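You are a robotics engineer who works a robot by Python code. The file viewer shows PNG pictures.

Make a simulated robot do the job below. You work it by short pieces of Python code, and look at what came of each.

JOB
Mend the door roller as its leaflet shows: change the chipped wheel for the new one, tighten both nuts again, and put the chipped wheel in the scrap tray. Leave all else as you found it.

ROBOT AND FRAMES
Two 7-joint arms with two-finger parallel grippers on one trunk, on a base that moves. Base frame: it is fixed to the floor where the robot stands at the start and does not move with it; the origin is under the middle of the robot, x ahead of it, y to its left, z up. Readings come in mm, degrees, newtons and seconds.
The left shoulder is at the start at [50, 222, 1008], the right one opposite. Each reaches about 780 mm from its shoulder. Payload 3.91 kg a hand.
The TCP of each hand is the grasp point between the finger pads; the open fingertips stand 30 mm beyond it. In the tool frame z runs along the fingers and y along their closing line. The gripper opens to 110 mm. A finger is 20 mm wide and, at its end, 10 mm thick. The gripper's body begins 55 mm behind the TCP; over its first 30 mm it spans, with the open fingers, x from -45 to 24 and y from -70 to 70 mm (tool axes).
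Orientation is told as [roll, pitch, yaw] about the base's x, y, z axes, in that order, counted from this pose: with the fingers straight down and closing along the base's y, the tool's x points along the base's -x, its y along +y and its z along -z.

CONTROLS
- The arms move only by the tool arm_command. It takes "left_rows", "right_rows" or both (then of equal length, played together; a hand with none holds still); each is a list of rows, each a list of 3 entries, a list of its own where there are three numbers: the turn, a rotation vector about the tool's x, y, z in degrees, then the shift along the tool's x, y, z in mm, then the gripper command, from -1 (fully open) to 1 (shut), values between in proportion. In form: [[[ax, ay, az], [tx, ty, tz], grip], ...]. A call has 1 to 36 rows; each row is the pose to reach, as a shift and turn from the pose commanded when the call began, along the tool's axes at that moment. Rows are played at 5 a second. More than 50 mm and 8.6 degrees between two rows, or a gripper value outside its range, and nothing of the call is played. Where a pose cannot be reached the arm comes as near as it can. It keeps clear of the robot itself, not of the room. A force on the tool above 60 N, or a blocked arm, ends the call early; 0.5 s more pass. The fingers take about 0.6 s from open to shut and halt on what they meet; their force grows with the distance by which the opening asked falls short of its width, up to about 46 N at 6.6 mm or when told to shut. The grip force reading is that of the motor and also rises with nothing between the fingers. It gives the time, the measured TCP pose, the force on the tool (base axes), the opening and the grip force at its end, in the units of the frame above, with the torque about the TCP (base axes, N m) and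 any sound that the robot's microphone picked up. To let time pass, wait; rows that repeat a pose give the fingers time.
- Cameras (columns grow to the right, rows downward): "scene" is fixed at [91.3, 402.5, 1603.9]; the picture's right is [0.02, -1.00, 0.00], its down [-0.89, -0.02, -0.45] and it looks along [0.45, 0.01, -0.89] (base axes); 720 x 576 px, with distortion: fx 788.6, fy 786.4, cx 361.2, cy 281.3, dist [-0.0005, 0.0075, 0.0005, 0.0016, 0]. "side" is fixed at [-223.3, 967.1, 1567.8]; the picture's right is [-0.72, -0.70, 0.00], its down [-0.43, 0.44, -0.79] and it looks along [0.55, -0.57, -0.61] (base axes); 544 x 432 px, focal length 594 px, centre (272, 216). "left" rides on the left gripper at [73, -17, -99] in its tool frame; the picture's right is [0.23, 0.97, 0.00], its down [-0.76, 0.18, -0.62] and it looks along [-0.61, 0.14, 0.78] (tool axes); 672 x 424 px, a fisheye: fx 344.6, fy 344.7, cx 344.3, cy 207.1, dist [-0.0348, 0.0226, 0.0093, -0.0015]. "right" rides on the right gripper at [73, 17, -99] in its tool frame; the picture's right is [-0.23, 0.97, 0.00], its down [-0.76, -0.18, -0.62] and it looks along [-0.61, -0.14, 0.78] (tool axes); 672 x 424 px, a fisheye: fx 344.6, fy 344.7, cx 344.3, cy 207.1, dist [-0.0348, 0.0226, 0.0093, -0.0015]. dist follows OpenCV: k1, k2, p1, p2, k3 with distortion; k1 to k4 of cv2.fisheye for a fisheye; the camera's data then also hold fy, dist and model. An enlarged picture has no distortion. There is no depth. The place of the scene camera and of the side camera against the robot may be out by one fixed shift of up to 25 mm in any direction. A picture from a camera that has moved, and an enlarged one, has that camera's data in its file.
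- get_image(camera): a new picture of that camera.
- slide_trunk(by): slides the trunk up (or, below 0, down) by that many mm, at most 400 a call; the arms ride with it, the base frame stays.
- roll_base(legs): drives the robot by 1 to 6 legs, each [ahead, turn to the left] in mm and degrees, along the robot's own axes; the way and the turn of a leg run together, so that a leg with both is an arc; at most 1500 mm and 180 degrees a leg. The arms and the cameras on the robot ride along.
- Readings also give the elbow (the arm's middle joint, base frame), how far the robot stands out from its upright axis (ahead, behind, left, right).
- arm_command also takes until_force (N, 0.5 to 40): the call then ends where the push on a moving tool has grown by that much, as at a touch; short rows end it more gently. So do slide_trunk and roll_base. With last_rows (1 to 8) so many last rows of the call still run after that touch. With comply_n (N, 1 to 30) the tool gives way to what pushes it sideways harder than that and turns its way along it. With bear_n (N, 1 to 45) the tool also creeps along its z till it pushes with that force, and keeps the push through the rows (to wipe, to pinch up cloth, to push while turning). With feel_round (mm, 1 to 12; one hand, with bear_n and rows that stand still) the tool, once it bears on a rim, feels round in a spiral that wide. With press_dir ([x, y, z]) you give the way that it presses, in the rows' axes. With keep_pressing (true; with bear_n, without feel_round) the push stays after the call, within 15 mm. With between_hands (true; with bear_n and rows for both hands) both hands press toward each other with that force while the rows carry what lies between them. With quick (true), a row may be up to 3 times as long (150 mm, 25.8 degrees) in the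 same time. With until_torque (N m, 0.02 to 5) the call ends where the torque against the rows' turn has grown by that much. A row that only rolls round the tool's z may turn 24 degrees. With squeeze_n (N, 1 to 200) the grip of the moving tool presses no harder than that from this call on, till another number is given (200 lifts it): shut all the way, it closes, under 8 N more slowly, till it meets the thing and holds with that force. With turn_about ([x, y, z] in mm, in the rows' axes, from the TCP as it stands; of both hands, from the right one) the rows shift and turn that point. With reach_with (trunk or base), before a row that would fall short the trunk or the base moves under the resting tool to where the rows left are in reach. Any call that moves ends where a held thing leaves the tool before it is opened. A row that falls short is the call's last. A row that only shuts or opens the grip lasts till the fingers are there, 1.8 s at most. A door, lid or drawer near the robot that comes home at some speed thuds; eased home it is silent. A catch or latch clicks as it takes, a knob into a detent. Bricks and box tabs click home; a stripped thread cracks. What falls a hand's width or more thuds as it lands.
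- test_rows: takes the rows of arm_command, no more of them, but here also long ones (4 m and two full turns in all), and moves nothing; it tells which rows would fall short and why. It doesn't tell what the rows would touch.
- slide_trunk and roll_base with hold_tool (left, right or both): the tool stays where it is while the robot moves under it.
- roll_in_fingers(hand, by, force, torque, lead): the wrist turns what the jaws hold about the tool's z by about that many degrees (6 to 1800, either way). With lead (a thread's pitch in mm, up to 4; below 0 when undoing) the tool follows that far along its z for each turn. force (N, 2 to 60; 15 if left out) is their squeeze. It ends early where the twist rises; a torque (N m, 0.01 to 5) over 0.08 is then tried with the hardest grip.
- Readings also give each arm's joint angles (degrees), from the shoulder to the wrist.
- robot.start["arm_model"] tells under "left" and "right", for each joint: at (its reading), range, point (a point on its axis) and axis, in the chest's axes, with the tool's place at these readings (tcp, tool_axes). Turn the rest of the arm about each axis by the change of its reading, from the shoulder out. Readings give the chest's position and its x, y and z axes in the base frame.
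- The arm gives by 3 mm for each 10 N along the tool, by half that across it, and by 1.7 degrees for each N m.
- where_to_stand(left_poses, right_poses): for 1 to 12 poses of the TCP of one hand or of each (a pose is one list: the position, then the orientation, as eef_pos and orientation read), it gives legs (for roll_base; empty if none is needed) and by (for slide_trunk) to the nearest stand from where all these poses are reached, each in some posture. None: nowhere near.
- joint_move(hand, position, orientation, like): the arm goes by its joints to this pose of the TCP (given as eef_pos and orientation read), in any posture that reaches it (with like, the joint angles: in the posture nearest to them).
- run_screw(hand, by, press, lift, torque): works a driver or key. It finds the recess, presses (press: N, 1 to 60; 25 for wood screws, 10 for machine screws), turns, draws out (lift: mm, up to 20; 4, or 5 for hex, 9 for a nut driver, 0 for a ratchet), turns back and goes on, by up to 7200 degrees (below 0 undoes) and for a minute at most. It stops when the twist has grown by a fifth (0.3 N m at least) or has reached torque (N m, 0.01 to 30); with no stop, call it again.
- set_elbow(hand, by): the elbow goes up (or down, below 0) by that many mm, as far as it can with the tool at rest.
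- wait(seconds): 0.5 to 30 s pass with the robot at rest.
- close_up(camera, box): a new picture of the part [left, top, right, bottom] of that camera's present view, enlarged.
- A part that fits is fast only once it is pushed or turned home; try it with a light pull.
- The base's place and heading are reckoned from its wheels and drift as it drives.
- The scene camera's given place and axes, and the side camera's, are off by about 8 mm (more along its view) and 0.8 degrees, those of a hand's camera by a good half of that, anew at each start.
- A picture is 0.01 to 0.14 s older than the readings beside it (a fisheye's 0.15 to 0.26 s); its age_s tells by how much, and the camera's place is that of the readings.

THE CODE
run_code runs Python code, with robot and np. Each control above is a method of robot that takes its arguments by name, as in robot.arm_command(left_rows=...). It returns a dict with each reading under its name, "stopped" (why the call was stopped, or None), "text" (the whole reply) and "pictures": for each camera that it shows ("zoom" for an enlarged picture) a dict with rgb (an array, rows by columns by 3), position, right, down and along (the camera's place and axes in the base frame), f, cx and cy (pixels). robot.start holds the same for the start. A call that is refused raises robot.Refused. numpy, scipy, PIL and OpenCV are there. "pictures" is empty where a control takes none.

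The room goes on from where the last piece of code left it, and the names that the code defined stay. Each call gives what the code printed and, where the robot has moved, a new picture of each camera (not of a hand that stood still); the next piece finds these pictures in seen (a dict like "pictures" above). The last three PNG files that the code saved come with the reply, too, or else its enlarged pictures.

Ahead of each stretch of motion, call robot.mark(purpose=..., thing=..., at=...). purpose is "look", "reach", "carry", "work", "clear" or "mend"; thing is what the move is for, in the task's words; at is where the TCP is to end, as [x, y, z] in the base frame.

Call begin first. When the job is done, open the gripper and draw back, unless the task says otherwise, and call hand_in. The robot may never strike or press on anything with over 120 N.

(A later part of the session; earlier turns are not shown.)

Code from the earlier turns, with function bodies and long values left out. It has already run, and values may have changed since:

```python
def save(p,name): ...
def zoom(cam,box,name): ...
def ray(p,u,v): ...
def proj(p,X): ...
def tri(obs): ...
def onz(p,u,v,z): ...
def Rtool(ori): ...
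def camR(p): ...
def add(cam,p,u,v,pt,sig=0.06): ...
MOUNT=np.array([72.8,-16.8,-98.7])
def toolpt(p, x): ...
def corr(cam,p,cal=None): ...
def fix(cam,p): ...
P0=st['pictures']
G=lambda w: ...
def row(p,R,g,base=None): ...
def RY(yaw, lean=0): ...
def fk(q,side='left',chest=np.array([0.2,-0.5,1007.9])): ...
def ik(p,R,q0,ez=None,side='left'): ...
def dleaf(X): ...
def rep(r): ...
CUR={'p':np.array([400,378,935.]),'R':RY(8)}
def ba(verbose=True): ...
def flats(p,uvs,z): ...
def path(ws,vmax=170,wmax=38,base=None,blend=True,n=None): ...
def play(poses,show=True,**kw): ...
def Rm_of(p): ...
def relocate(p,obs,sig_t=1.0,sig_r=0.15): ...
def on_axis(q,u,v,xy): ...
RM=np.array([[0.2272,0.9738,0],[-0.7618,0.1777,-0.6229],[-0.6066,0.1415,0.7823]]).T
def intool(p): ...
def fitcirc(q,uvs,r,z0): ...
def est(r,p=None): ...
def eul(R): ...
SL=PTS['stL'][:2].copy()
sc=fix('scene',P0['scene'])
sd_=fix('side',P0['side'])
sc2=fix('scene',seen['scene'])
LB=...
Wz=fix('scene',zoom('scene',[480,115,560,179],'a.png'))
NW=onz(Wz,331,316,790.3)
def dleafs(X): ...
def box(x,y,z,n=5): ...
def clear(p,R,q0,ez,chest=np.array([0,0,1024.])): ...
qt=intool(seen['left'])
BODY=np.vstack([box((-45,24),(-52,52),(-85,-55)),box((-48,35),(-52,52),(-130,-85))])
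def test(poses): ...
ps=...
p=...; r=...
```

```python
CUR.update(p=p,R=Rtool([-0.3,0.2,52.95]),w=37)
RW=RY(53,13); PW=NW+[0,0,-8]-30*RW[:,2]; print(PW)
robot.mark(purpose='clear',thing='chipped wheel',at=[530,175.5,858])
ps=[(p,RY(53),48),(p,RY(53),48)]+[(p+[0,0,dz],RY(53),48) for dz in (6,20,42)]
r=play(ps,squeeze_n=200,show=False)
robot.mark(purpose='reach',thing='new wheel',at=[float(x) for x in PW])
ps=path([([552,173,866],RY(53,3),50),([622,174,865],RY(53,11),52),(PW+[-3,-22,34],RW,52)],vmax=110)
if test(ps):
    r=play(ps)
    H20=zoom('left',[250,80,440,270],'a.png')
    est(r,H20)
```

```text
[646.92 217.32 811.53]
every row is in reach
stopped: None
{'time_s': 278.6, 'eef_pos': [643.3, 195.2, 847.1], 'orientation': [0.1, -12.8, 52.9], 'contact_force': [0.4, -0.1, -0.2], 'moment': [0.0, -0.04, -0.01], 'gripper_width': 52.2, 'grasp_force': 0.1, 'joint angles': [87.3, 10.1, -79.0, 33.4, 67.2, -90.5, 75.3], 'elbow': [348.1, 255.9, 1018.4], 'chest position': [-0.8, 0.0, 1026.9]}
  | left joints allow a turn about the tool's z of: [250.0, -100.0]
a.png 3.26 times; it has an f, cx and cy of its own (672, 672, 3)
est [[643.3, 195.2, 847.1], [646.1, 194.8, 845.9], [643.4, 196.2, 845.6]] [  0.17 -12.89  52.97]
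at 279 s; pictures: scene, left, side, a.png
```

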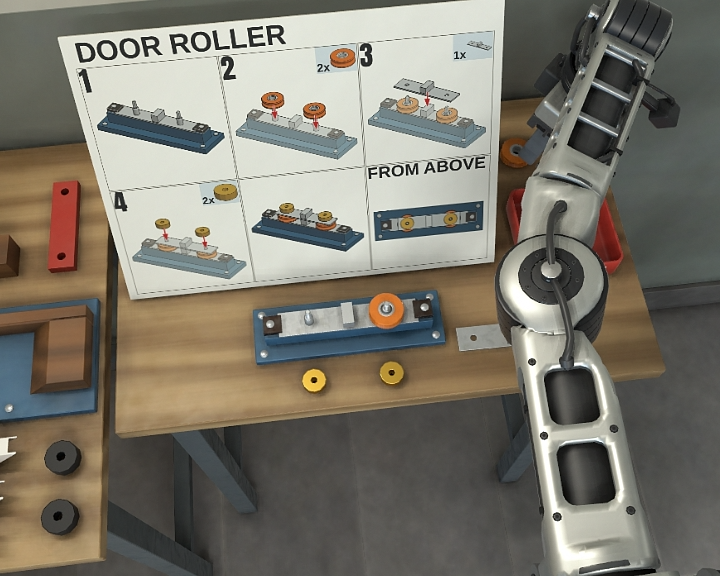

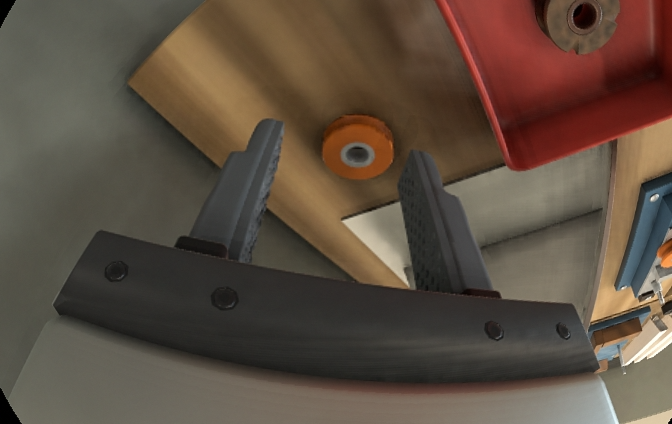

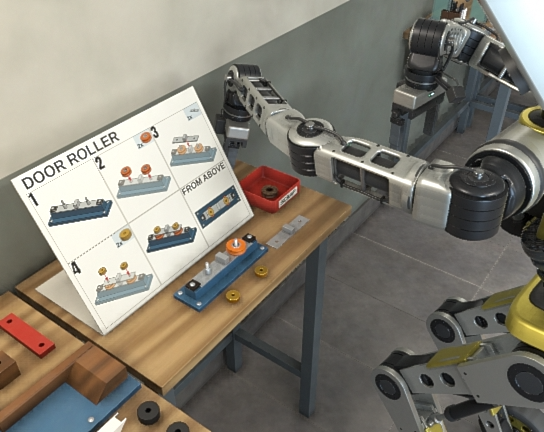

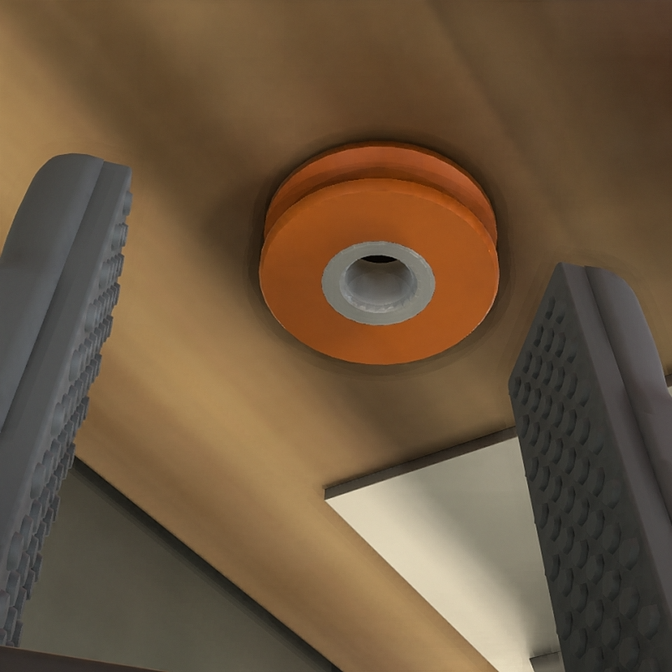

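```python
def atpose(p,P,R):
    q=dict(p); q['position']=P+R@MOUNT; q['right'],q['down'],q['along']=(R@RM.T).T
    return fix('left',q)
q=atpose(H20,CUR['p'],CUR['R']); print(CUR['p'])
for z in (788,790.3,792):
    a,b,c,d=[onz(q,u,v,z) for u,v in [(321,282),(436,285),(379,241),(378,325)]]
    e,f_,g=[onz(q,u,v,z) for u,v in [(259,273),(499,277),(378,364)]]
    print(z,onz(q,378.5,284,z),np.linalg.norm(a-b),np.linalg.norm(c-d),np.linalg.norm(e-f_))
print(tri([(q,378.5,284),(Wz,331,316)]))
print('foot',onz(q,327,498,781),onz(q,515,436,781))
print(robot.test_rows(left_rows=[row(PW+[0,-3,18],RW,0),row(PW,RW,0)])['text'])
```

```text
[643.92 195.32 845.53]
788 [744.84  76.8  788.  ] 25.69599010037497 17.41247170588408 54.420623333875575
790.3 [742.44  77.38 790.3 ] 25.255109931971926 17.11371639705902 53.486898908924
792 [740.67  77.8  792.  ] 24.929241981413238 16.892897255753567 52.7967547687423
(array([ 466.76,  211.03, 1049.73]), [67.5, 67.5])
foot [707.68  63.8  781.  ] [746.44  37.38 781.  ]
every row is in reach
at 279 s; pictures: scene, side
```

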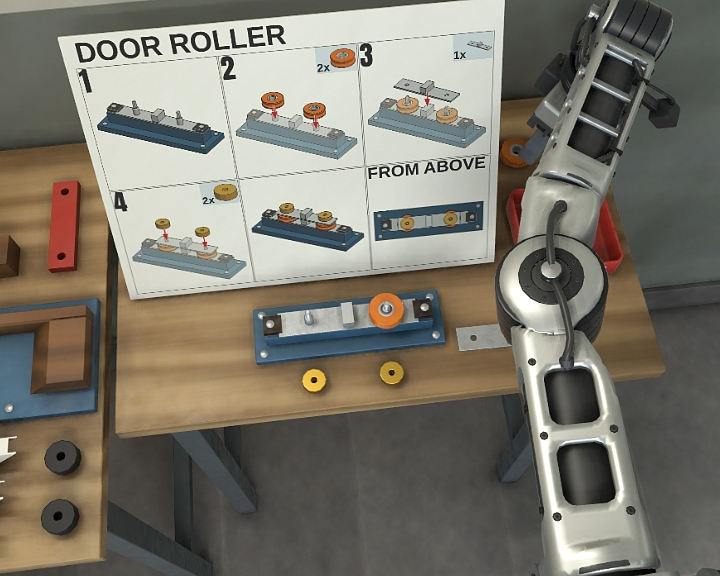

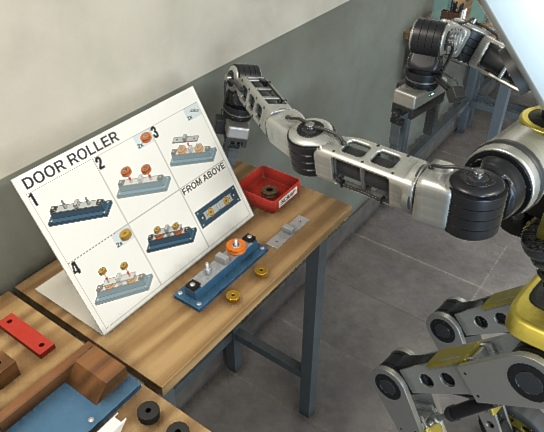

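```python
def atpose(p,P,R):
    q=dict(p); q['position']=P+R@MOUNT; q['right'],q['down'],q['along']=(R@RM).T
    return fix('left',q)
q=atpose(H20,CUR['p'],CUR['R']); print(CUR['p'])
for z in (788,790.3,792):
    a,b,c,d=[onz(q,u,v,z) for u,v in [(321,282),(436,285),(379,241),(378,325)]]
    e,f_,g=[onz(q,u,v,z) for u,v in [(259,273),(499,277),(378,364)]]
    print(z,onz(q,378.5,284,z),np.linalg.norm(a-b),np.linalg.norm(c-d),np.linalg.norm(e-f_))
print(tri([(q,378.5,284),(Wz,331,316)]))
print('foot',onz(q,327,498,781),onz(q,515,436,781))
```

```text
[643.92 195.32 845.53]
788 [653.35 226.79 788.  ] 18.41699082659912 18.150355042410446 38.12582226601681
790.3 [652.48 224.84 790.3 ] 18.099850556077985 17.837806235583084 37.469296251472684
792 [651.84 223.4  792.  ] 17.865442530040657 17.606791900101975 36.98403789289651
(array([651.1 , 223.12, 791.61]), [0.9, 0.9])
foot [689.43 285.31 781.  ] [646.42 279.26 781.  ]
at 279 s; pictures: none, as the robot has not moved
```

```python
PW=np.array([649.5,220.7,812.7])
robot.mark(purpose='reach',thing='new wheel',at=[float(x) for x in PW])
ps=[([646,204,840],RW,51),([648.5,214,832],RW,50),([649.5,220,824],RW,49),([649.5,220.7,819],RW,48),([649.5,220.7,815.5],RW,48),([649.5,220.7,813.7],RW,48),(PW,RW,48)]
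if test(ps):
    r=play(ps,until_force=5)
    H21=zoom('left',[260,90,430,250],'a.png')
    est(r,H21)
```

```text
every row is in reach
stopped: None
{'time_s': 281.0, 'eef_pos': [649.8, 221.3, 813.2], 'orientation': [-0.3, -13.3, 53.3], 'contact_force': [0.5, -1.4, 0.8], 'moment': [0.0, 0.0, 0.0], 'gripper_width': 48.4, 'grasp_force': 0.1, 'joint angles': [84.1, 11.5, -78.7, 31.2, 65.9, -86.1, 72.6], 'elbow': [347.1, 262.1, 998.9], 'chest position': [-0.8, -0.2, 1026.9]}
  | left joints allow a turn about the tool's z of: [240.0, -100.0]
a.png 3.70 times; it has an f, cx and cy of its own (672, 672, 3)
est [[649.8, 221.3, 813.2], [650.2, 218.7, 813.1], [648.5, 220.4, 812.5]] [ -0.24 -13.21  53.18]
at 281 s; pictures: scene, left, side, a.png
```

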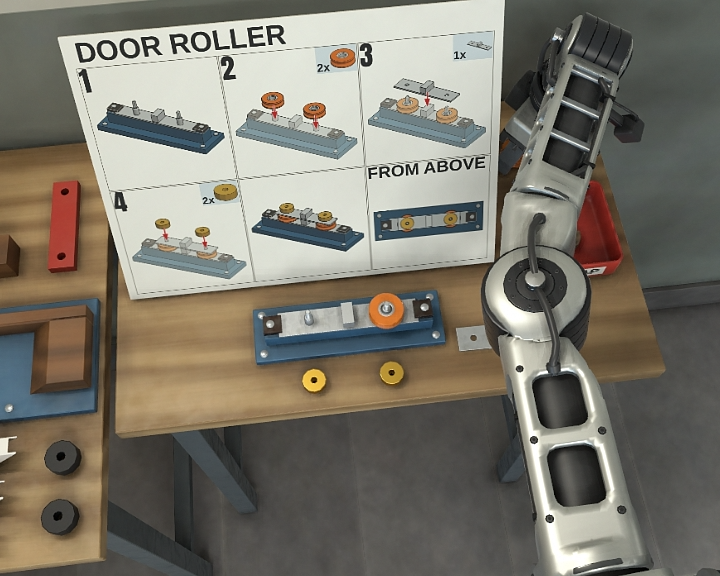

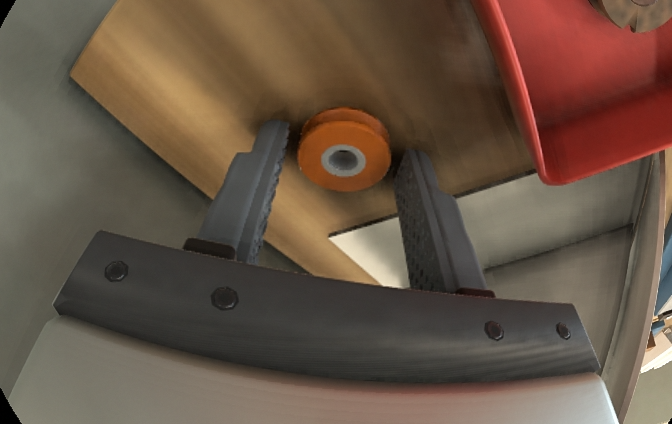

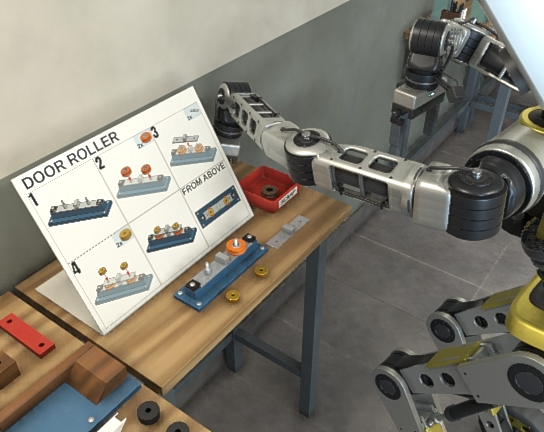

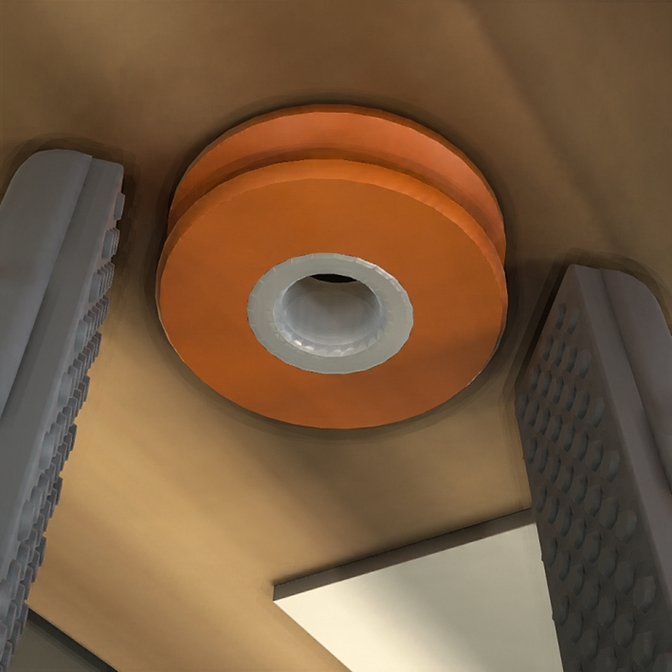

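```python
r=play([(PW,RW,0)]*5,squeeze_n=28)
H22=zoom('left',[260,90,430,250],'b.png')
if 33<r['left_gripper_width']<39:
    robot.mark(purpose='carry',thing='new wheel',at=[405,462,846])
    ps=[([649.5,220.5,815],RW,0),([649,218,822],RW,0),([647,208,835],RW,0),([642,193,850],RW,0),([630,178,863],RW,0),([610,174,871],RW,0)]
    b={'p':np.array(ps[-1][0],float),'R':RW,'w':0}
    PP=np.array([*SL,810.3+3.0])+3*np.array([np.cos(np.radians(53)),np.sin(np.radians(53)),0])-31.3*RW[:,2]; print(PP)
    ps2=path([([540,178,880],RW,0),([470,215,888],RW,0),([425,330,888],RW,0),([408,440,886],RW,0),(PP+[0,0,35],RW,0)],vmax=160,base=b)
    ps=ps+ps2[1:]
    qq=np.array(r['left_joint angles'])
    for p_,R_,w_ in ps:
        qq,d,el=clear(np.array(p_,float),R_,qq,1000); print(np.round(p_),np.round(qq),list(d.values()))
    ok=test(ps)
```

```text
stopped: None
{'time_s': 282.6, 'eef_pos': [650.0, 221.5, 813.2], 'orientation': [0.1, -13.1, 53.0], 'contact_force': [-0.1, -0.3, 0.7], 'moment': [-0.01, 0.0, -0.01], 'gripper_width': 36.4, 'grasp_force': 24.5, 'joint angles': [84.2, 10.9, -78.7, 30.0, 66.0, -86.1, 72.0], 'elbow': [344.3, 256.6, 999.3], 'chest position': [-0.8, -0.1, 1026.9]}
  | left joints allow a turn about the tool's z of: [240.0, -100.0]
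b.png 3.70 times; it has an f, cx and cy of its own (672, 672, 3)
[405.19 462.22 843.8 ]
[650. 220. 815.] [ 85.  11. -78.  31.  66. -87.  72.] [np.float64(0.0), 23, 62, 114, 30, 36]
[649 218 822] [ 84.  11. -75.  31.  63. -88.  72.] [np.float64(0.0), 20, 60, 116, 32, 39]
[647 208 835] [ 84.  10. -69.  33.  58. -92.  73.] [np.float64(0.0), 21, 58, 125, 39, 51]
[642 193 850] [ 84.   9. -65.  36.  54. -95.  74.] [np.float64(0.0), 31, 62, 139, 53, 68]
[630 178 863] [ 84.  11. -65.  43.  55. -99.  79.] [np.float64(0.0), 40, 69, 155, 68, 85]
[610 174 871] [  84.   16.  -68.   53.   59. -102.   85.] [np.float64(0.0), 38, 64, 161, 75, 96]
[571. 176. 876.] [  84.   24.  -71.   70.   66. -104.   94.] [np.float64(0.0), 48, 48, 167, 85, 112]
[540. 178. 880.] [  84.   28.  -72.   81.   69. -106.  100.] [np.float64(0.0), 65, 48, 176, 99, 129]
[512. 193. 883.] [  83.   34.  -72.   90.   71. -108.  103.] [np.float64(0.0), 71, 51, 177, 105, 141]
[485. 207. 886.] [  83.   39.  -71.   98.   73. -109.  106.] [np.float64(0.0), 77, 57, 182, 117, 155]
[465. 229. 888.] [  82.   45.  -70.  104.   75. -109.  107.] [np.float64(0.0), 74, 53, 181, 124, 163]
[453. 258. 888.] [  81.   51.  -69.  107.   76. -108.  104.] [np.float64(0.0), 71, 42, 173, 125, 164]
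[442. 287. 888.] [  80.   56.  -68.  110.   76. -108.  101.] [np.float64(0.0), 77, 47, 170, 131, 169]
[430. 317. 888.] [  78.   62.  -66.  111.   76. -107.   98.] [np.float64(0.0), 83, 54, 171, 138, 175]
[422. 347. 888.] [  76.   67.  -63.  112.   76. -106.   93.] [np.float64(0.0), 86, 57, 174, 141, 178]
[418. 378. 887.] [  72.   71.  -60.  111.   76. -104.   87.] [np.float64(0.0), 87, 57, 174, 141, 179]
[413. 409. 887.] [  68.   75.  -55.  109.   76. -103.   82.] [np.float64(0.0), 87, 57, 174, 141, 179]
[408. 437. 886.] [  63.   78.  -50.  107.   75. -102.   77.] [np.float64(0.0), 87, 58, 174, 141, 179]
[406. 455. 881.] [  58.   80.  -46.  105.   75. -100.   73.] [np.float64(0.0), 85, 55, 172, 139, 177]
[405. 462. 879.] [ 56.  80. -44. 104.  75. -99.  72.] [np.float64(0.0), 83, 54, 171, 138, 175]
every row is in reach
at 283 s; pictures: scene, left, side, b.png
```

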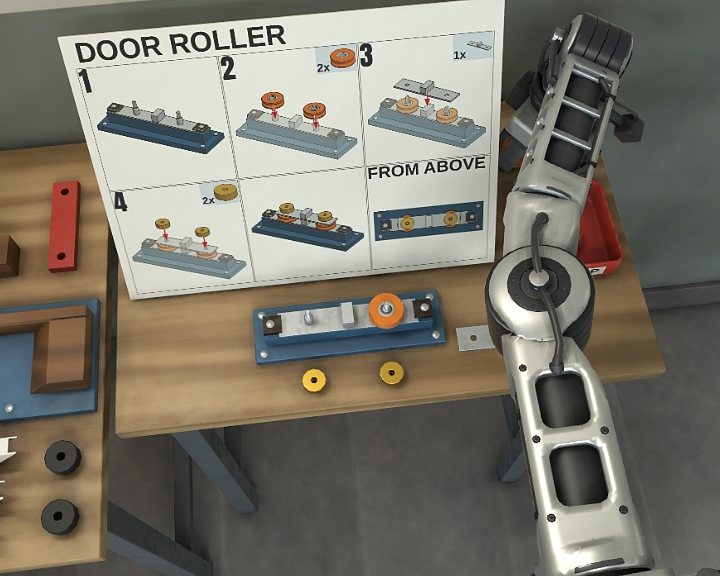

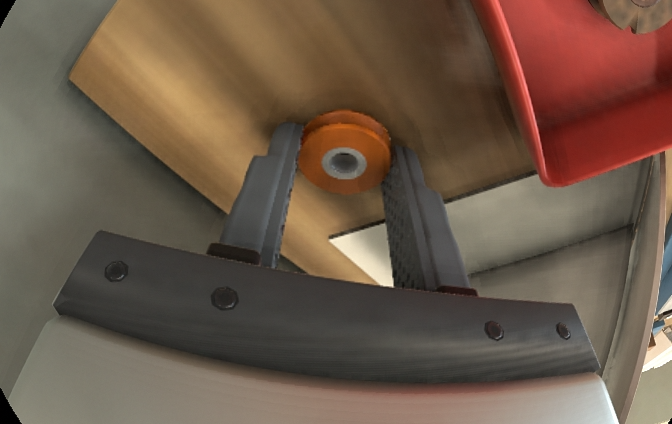

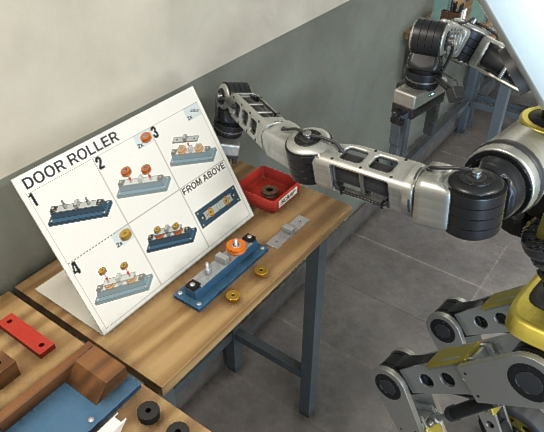

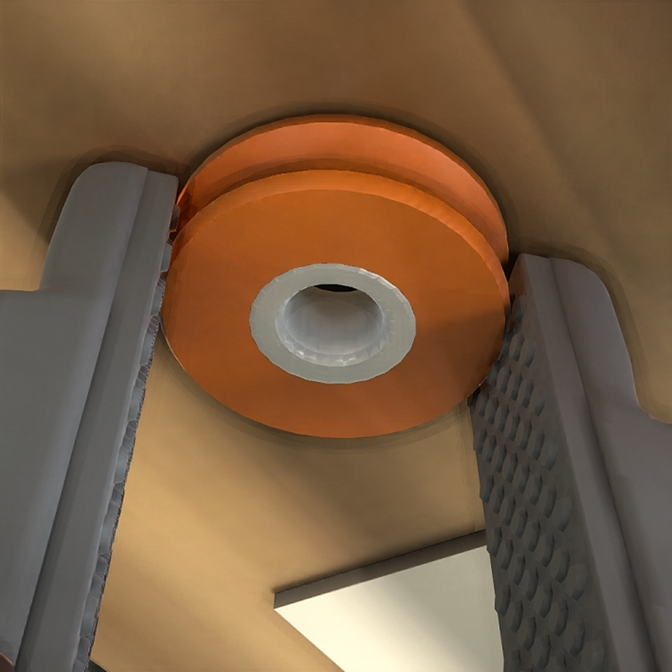

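```python
q=atpose(H22,PW,RW)
for z in (789,790.3,792):
    a,b_,c,d=[onz(q,u,v,z) for u,v in [(249,320),(416,326),(333,263),(332,384)]]
    e,f_=[onz(q,u,v,z) for u,v in [(162,308),(510,318)]]
    print(z,(c+d)/2-PW,(a+b_)/2-PW,np.linalg.norm(a-b_),np.linalg.norm(c-d),np.linalg.norm(e-f_))
r=play(ps)
H23=zoom('left',[260,60,430,230],'a.png')
H23b=zoom('side',[180,230,250,286],'b.png')
H23c=zoom('scene',[270,270,370,350],'c.png')
est(r,H23)
```

```text
789 [  3.69   5.31 -23.7 ] [  3.49   4.8  -23.7 ] 18.15267331354041 18.246254671459393 37.4999163298245
790.3 [  3.11   4.17 -22.4 ] [  2.9    3.67 -22.4 ] 17.91606071039498 18.00842227394436 37.0111204005817
792 [  2.34   2.69 -20.7 ] [  2.14   2.2  -20.7 ] 17.606644229358796 17.697410677193854 36.37192572387947
stopped: None
{'time_s': 287.0, 'eef_pos': [404.3, 460.7, 879.6], 'orientation': [0.3, -13.3, 53.0], 'contact_force': [0.5, 0.7, -0.1], 'moment': [0.0, -0.02, 0.02], 'gripper_width': 36.4, 'grasp_force': 24.6, 'joint angles': [82.7, 82.6, -75.0, 104.7, 78.1, -94.4, 73.7], 'elbow': [108.9, 513.9, 1025.3], 'chest position': [-0.8, -0.1, 1027.4]}
  | left joints allow a turn about the tool's z of: [240.0, -90.0]
a.png 3.60 times; it has an f, cx and cy of its own (672, 672, 3)
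b.png 7.71 times; it has an f, cx and cy of its own (432, 544, 3)
c.png 7.20 times; it has an f, cx and cy of its own (579, 720, 3)
est [[404.3, 460.7, 879.6], [406.0, 461.6, 878.9], [404.5, 461.5, 879.4]] [  0.31 -13.32  52.98]
at 287 s; pictures: scene, left, side, a.png, b.png, c.png
```

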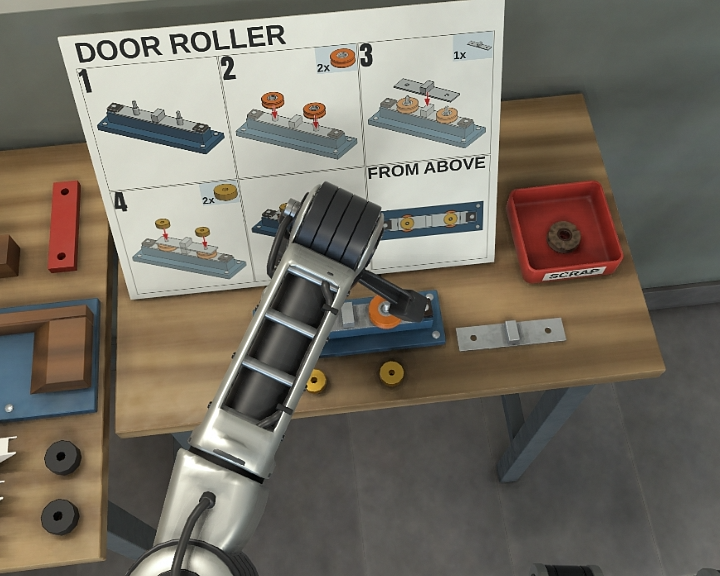

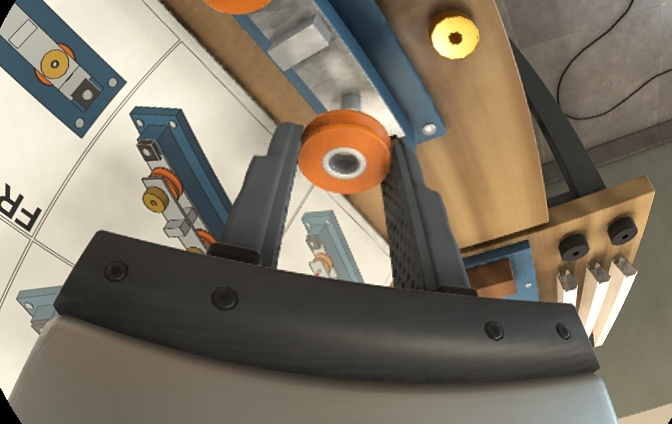

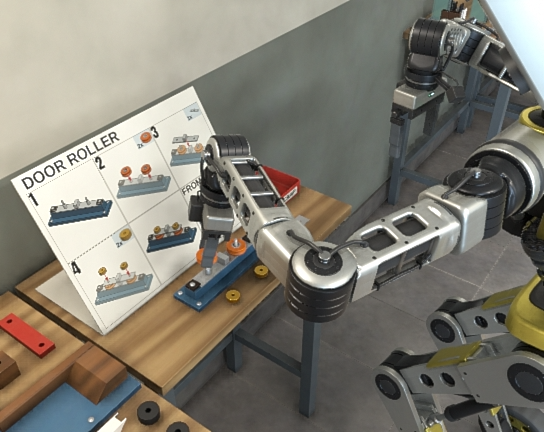

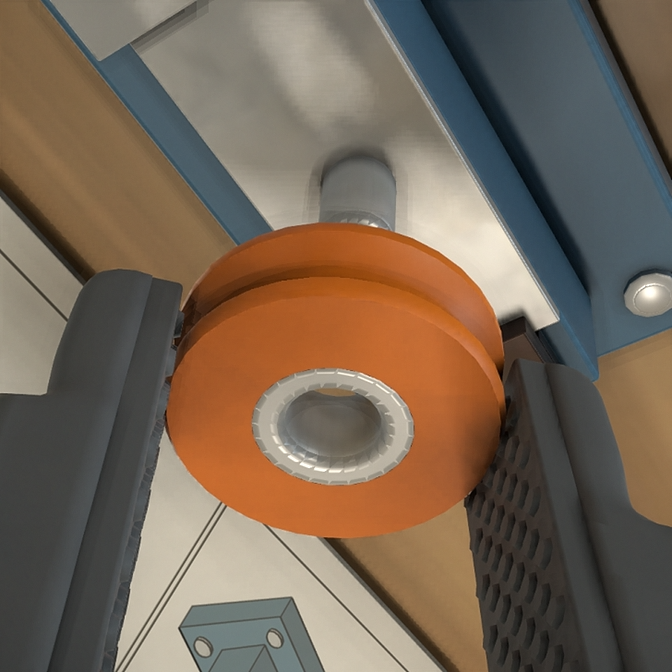

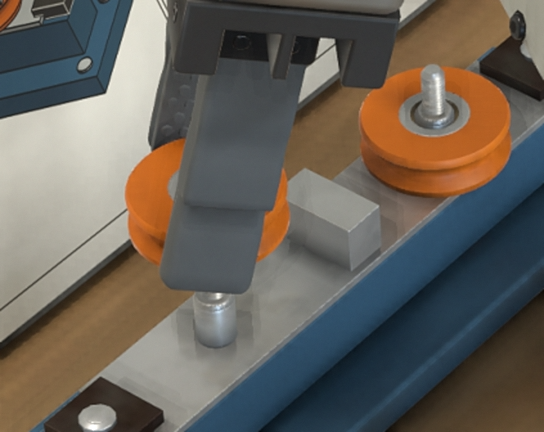

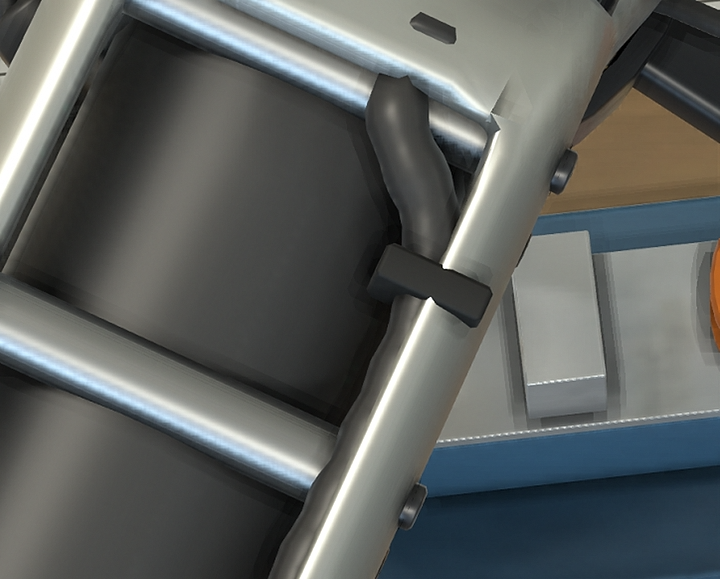

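```python
PP=np.array([405.0,462.1,0])
ps=[(PP+[0,0,z],RW,0) for z in (876,872,868,864,860.5,858.5)]
r=play(ps,until_force=5)
H24=zoom('left',[285,105,405,215],'a.png')
est(r,H24)
q=atpose(H24,CUR['p'],RW)
print(proj(q,[*SL,836.6]),proj(q,CUR['p']+[2.8,3.7,-22.2]))
```

```text
stopped: None
{'time_s': 288.5, 'eef_pos': [404.7, 461.6, 858.8], 'orientation': [0.3, -13.3, 53.0], 'contact_force': [0.1, 0.4, 0.4], 'moment': [0.02, 0.0, 0.0], 'gripper_width': 36.4, 'grasp_force': 24.7, 'joint angles': [80.3, 83.1, -76.3, 105.2, 77.1, -91.0, 74.4], 'elbow': [108.3, 516.4, 1019.5], 'chest position': [-0.8, -0.1, 1027.4]}
  | left joints allow a turn about the tool's z of: [240.0, -90.0]
a.png 5.36 times; it has an f, cx and cy of its own (672, 672, 3)
est [[404.7, 461.6, 858.8], [406.0, 460.2, 858.8], [403.5, 461.6, 858.9]] [  0.31 -13.28  52.96]
[332.76 364.92] [332.77 365.89]
at 289 s; pictures: scene, left, side, a.png
```

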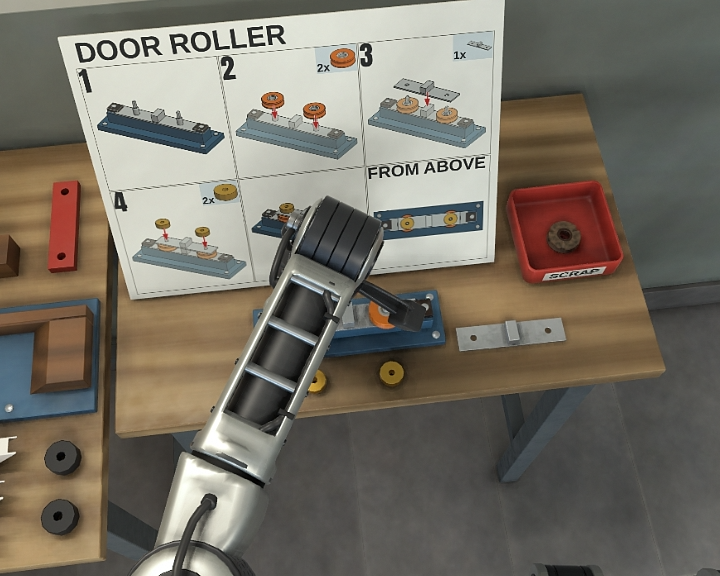

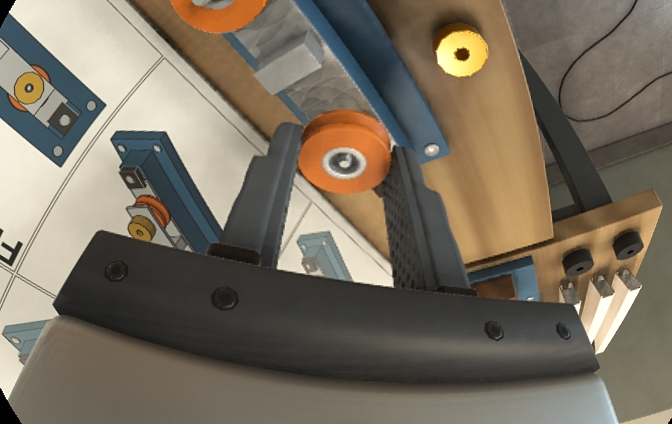

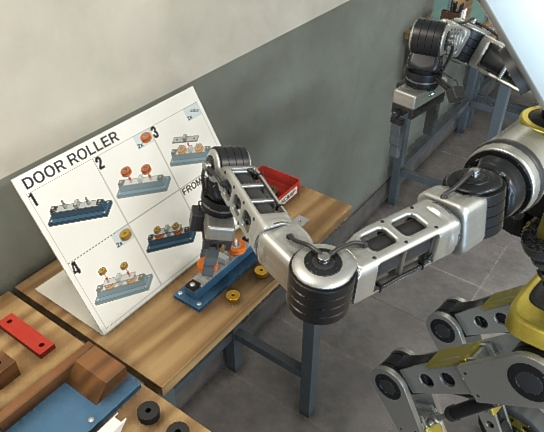

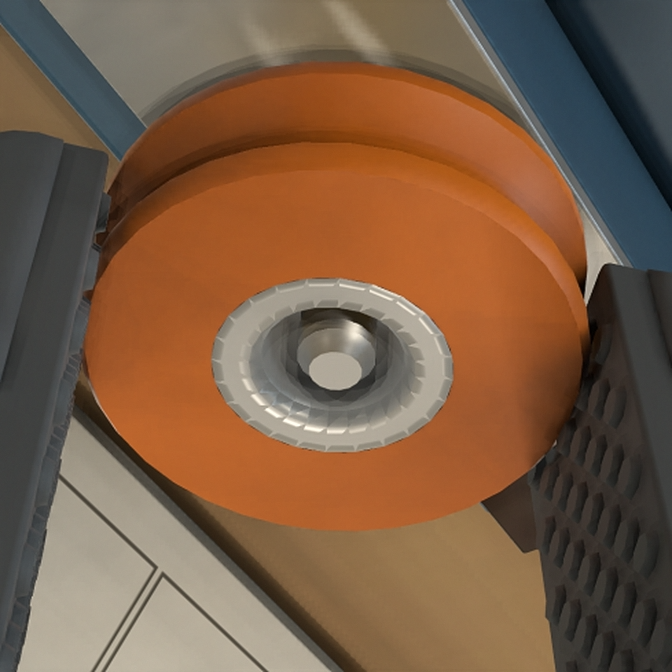

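```python
PP=np.array([405.0,462.3,0])
ps=[(PP+[0,0,z],RW,0) for z in (856.5,854.5,852.5,850.5,848.5,847,845.5,844.3,843.2,842.2,841.2)]
r=play(ps,until_force=5)
H25=zoom('left',[260,90,430,250],'a.png')
p,R=est(r,H25)
zoom('side',[180,230,250,286],'b.png')
```

```text
stopped: stopped in row 11 (left hand): the force on the tool changed by as much as was asked; the commanded pose now lies on the row's line, as far along as the tool got
{'time_s': 291.5, 'eef_pos': [404.6, 461.6, 845.5], 'orientation': [0.3, -13.3, 53.0], 'contact_force': [0.3, -0.5, 0.3], 'moment': [-0.03, -0.03, -0.02], 'gripper_width': 36.4, 'grasp_force': 24.5, 'joint angles': [78.5, 83.2, -77.0, 105.2, 76.2, -88.6, 74.8], 'elbow': [103.5, 513.8, 1019.6], 'chest position': [-0.8, -0.1, 1027.3]}
  | left joints allow a turn about the tool's z of: [240.0, -90.0]
  | stopped in row 11 (left hand): the force on the tool changed by as much as was asked; the commanded pose now lies on the row's line, as far along as the tool got
a.png 3.70 times; it has an f, cx and cy of its own (672, 672, 3)
est [[404.6, 461.6, 845.5], [405.6, 461.1, 844.3], [404.0, 462.1, 844.9]] [  0.25 -13.28  53.  ]
b.png 7.71 times; it has an f, cx and cy of its own (432, 544, 3)
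at 292 s; pictures: scene, left, side, a.png, b.png
```

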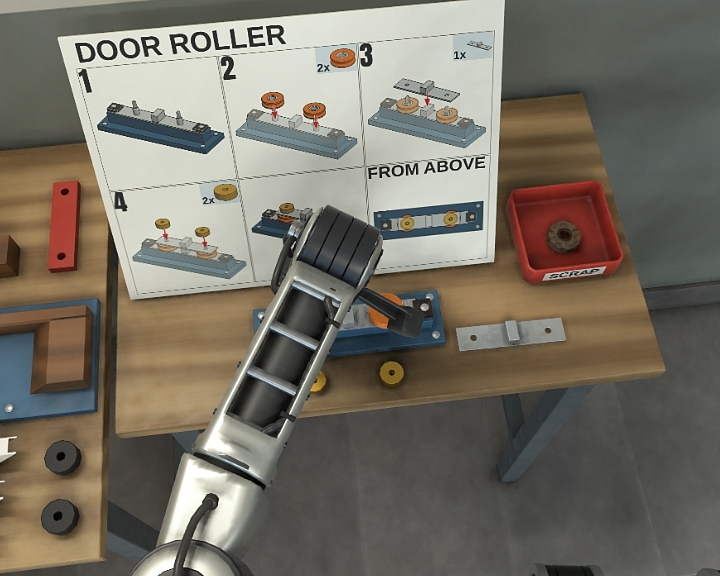

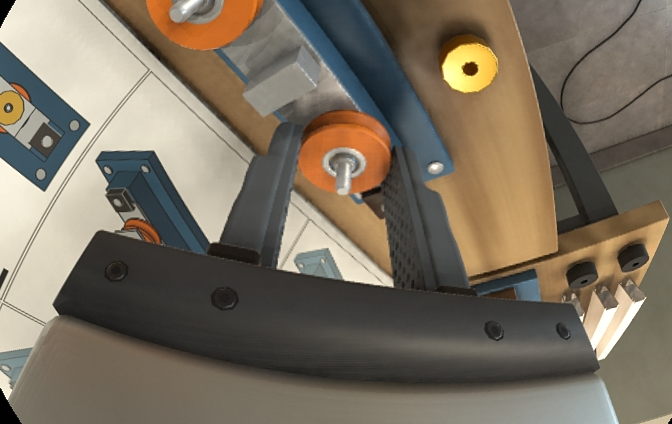

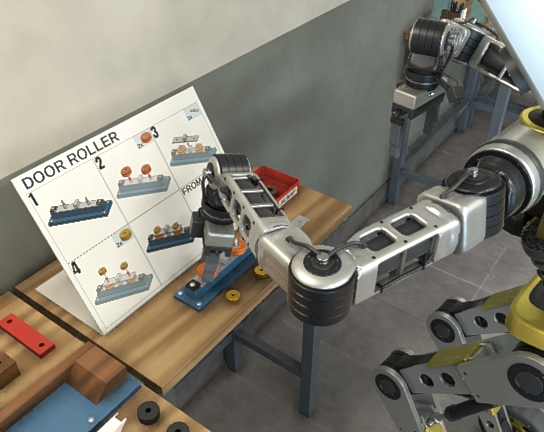

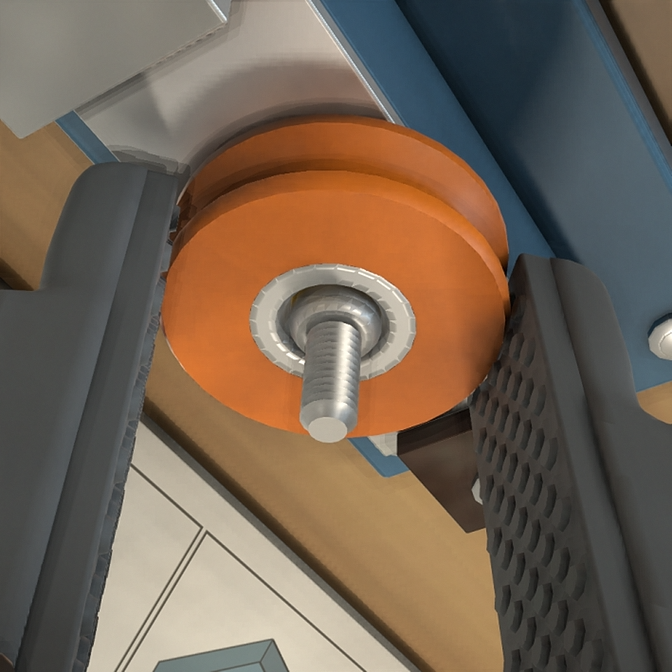

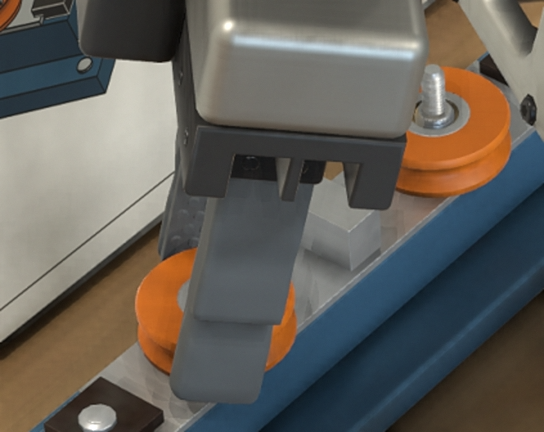

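```python
CUR.update(p=np.array([405.0,462.1,844.8]),R=RW,w=37); p=CUR['p'].copy()
robot.mark(purpose='clear',thing='new wheel',at=[405,462,880])
ps=[(p,RW,46),(p,RW,46)]+[(p+[0,0,dz],RW,46) for dz in (5,17,35)]
r=play(ps,squeeze_n=200,show=False)
robot.mark(purpose='reach',thing='top plate',at=[410.2,243.4,813.3])
PT=np.array([410.2,243.3,813.3])
ps=path([([407,430,886],RY(46,11),44),([410,290,880],RY(16,2),28),([410.2,250,858],RY(7.7),26),(PT+[0,0,22],RY(7.7),26),(PT+[0,0,1],RY(7.7),26)],vmax=140)
r=play(ps)
H26=zoom('left',[270,110,410,250],'a.png')
est(r,H26)
W4=zoom('side',[180,220,270,292],'b.png')
W5=zoom('scene',[280,275,410,365],'c.png')
```

```text
stopped: None
{'time_s': 295.9, 'eef_pos': [410.6, 243.0, 814.3], 'orientation': [0.3, -0.1, 7.7], 'contact_force': [-0.4, 0.4, -0.6], 'moment': [0.0, -0.01, 0.03], 'gripper_width': 26.5, 'grasp_force': 0.1, 'joint angles': [75.6, 57.2, -77.7, 111.8, 82.7, -93.2, 61.4], 'elbow': [224.6, 460.3, 990.5], 'chest position': [1.2, 0.0, 1031.2]}
  | left joints allow a turn about the tool's z of: [230.0, -110.0]
a.png 4.59 times; it has an f, cx and cy of its own (672, 672, 3)
est [[410.6, 243.0, 814.3], [409.6, 243.1, 813.5], [411.0, 242.8, 813.5]] [ 0.29 -0.08  7.78]
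b.png 6.00 times; it has an f, cx and cy of its own (432, 544, 3)
c.png 5.54 times; it has an f, cx and cy of its own (579, 720, 3)
at 296 s; pictures: scene, left, side, a.png, b.png, c.png
```

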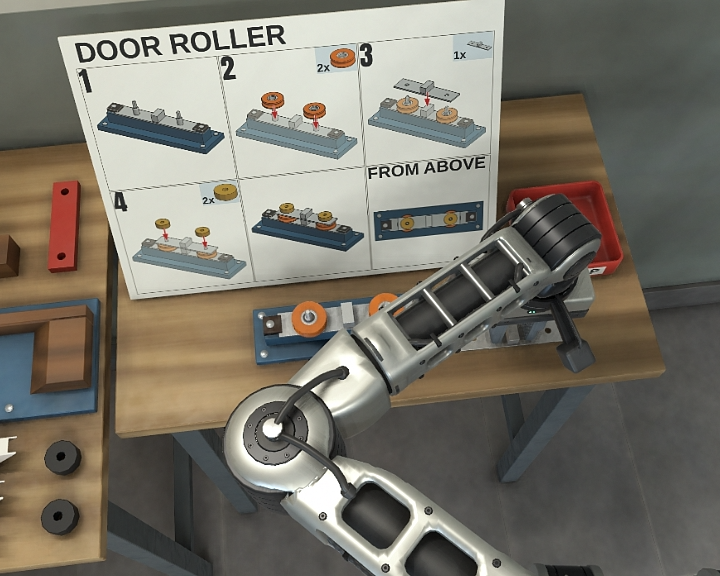

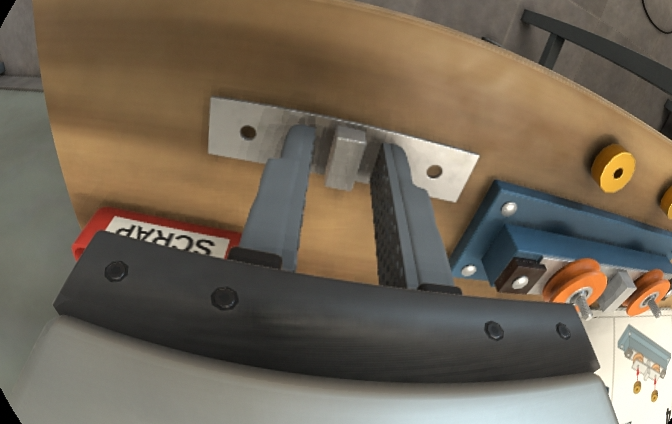

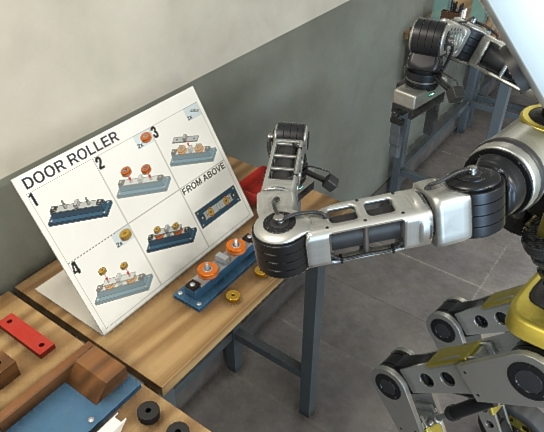

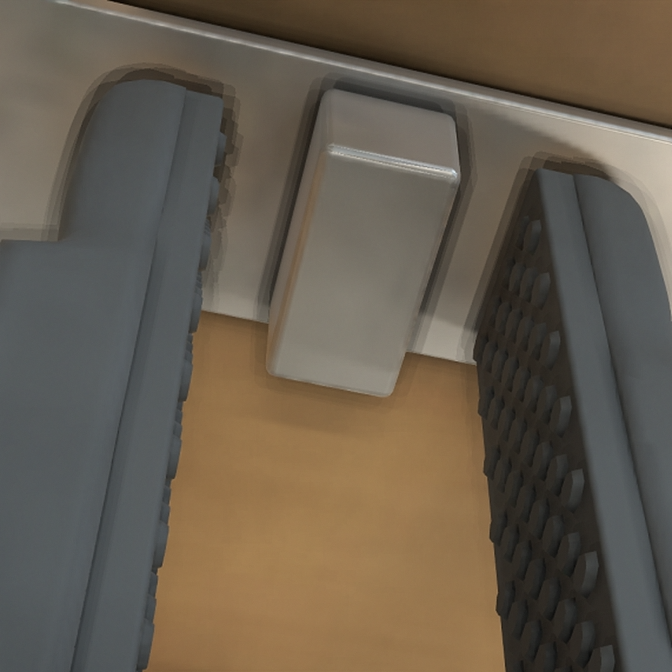

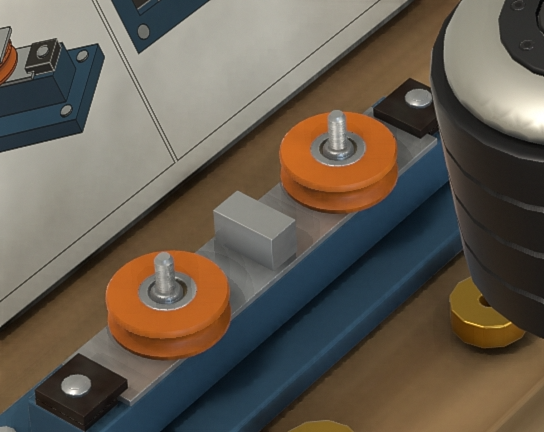

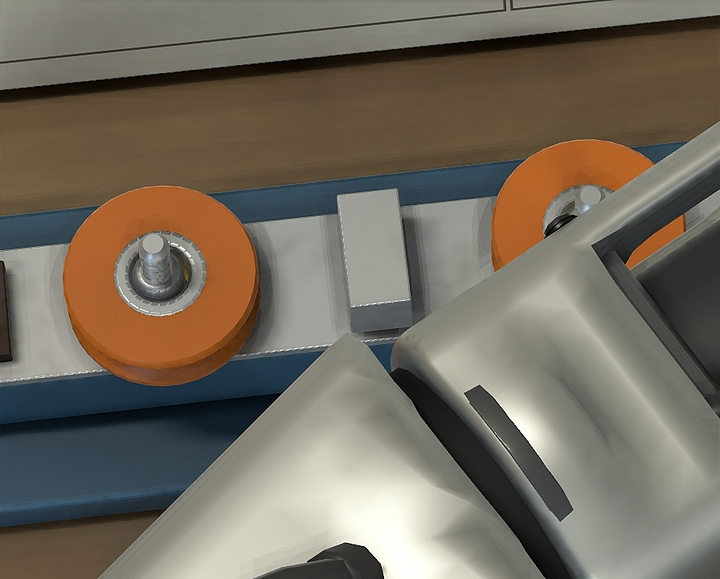

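```python
p=CUR['p'].copy()-[0,0,0.4]
r=play([(p,RY(7.7),0)]*5,squeeze_n=25,show=False); print(r['left_gripper_width'],r['left_grasp_force'])
assert 9<r['left_gripper_width']<13
robot.mark(purpose='carry',thing='top plate',at=[413.3,424.2,858.5])
PM=np.array([413.3,424.1,0])
ps=path([(p+[0,0,30],RY(7.7),0),([410.5,250,872],RY(7.7),0),([411,285,885],RY(7.7),0),([413,410,885],RY(7.7),0),(PM+[0,0,881],RY(7.7),0),(PM+[0,0,875],RY(7.7),0)],vmax=130)
r=play(ps)
H27b=zoom('left',[150,60,290,200],'b.png'); H27c=zoom('left',[390,110,530,250],'c.png')
est(r,H27b)
zoom('side',[180,220,270,292],'a.png')
```

```text
11.3 22.0
stopped: None
{'time_s': 300.9, 'eef_pos': [412.4, 423.9, 876.1], 'orientation': [0.3, 0.0, 7.6], 'contact_force': [0.1, 0.4, 0.7], 'moment': [-0.04, 0.0, -0.01], 'gripper_width': 11.3, 'grasp_force': 22.1, 'joint angles': [78.1, 75.9, -69.5, 97.6, 88.1, -99.4, 28.7], 'elbow': [140.0, 506.7, 1015.8], 'chest position': [1.2, 0.0, 1031.2]}
  | left joints allow a turn about the tool's z of: [200.0, -140.0]
b.png 3.66 times; it has an f, cx and cy of its own (672, 672, 3)
c.png 3.97 times; it has an f, cx and cy of its own (672, 672, 3)
est [[412.4, 423.9, 876.1], [413.6, 422.7, 874.5], [413.7, 423.5, 874.9]] [0.26 0.02 7.65]
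a.png 6.00 times; it has an f, cx and cy of its own (432, 544, 3)
at 301 s; pictures: scene, left, side, b.png, c.png, a.png
```

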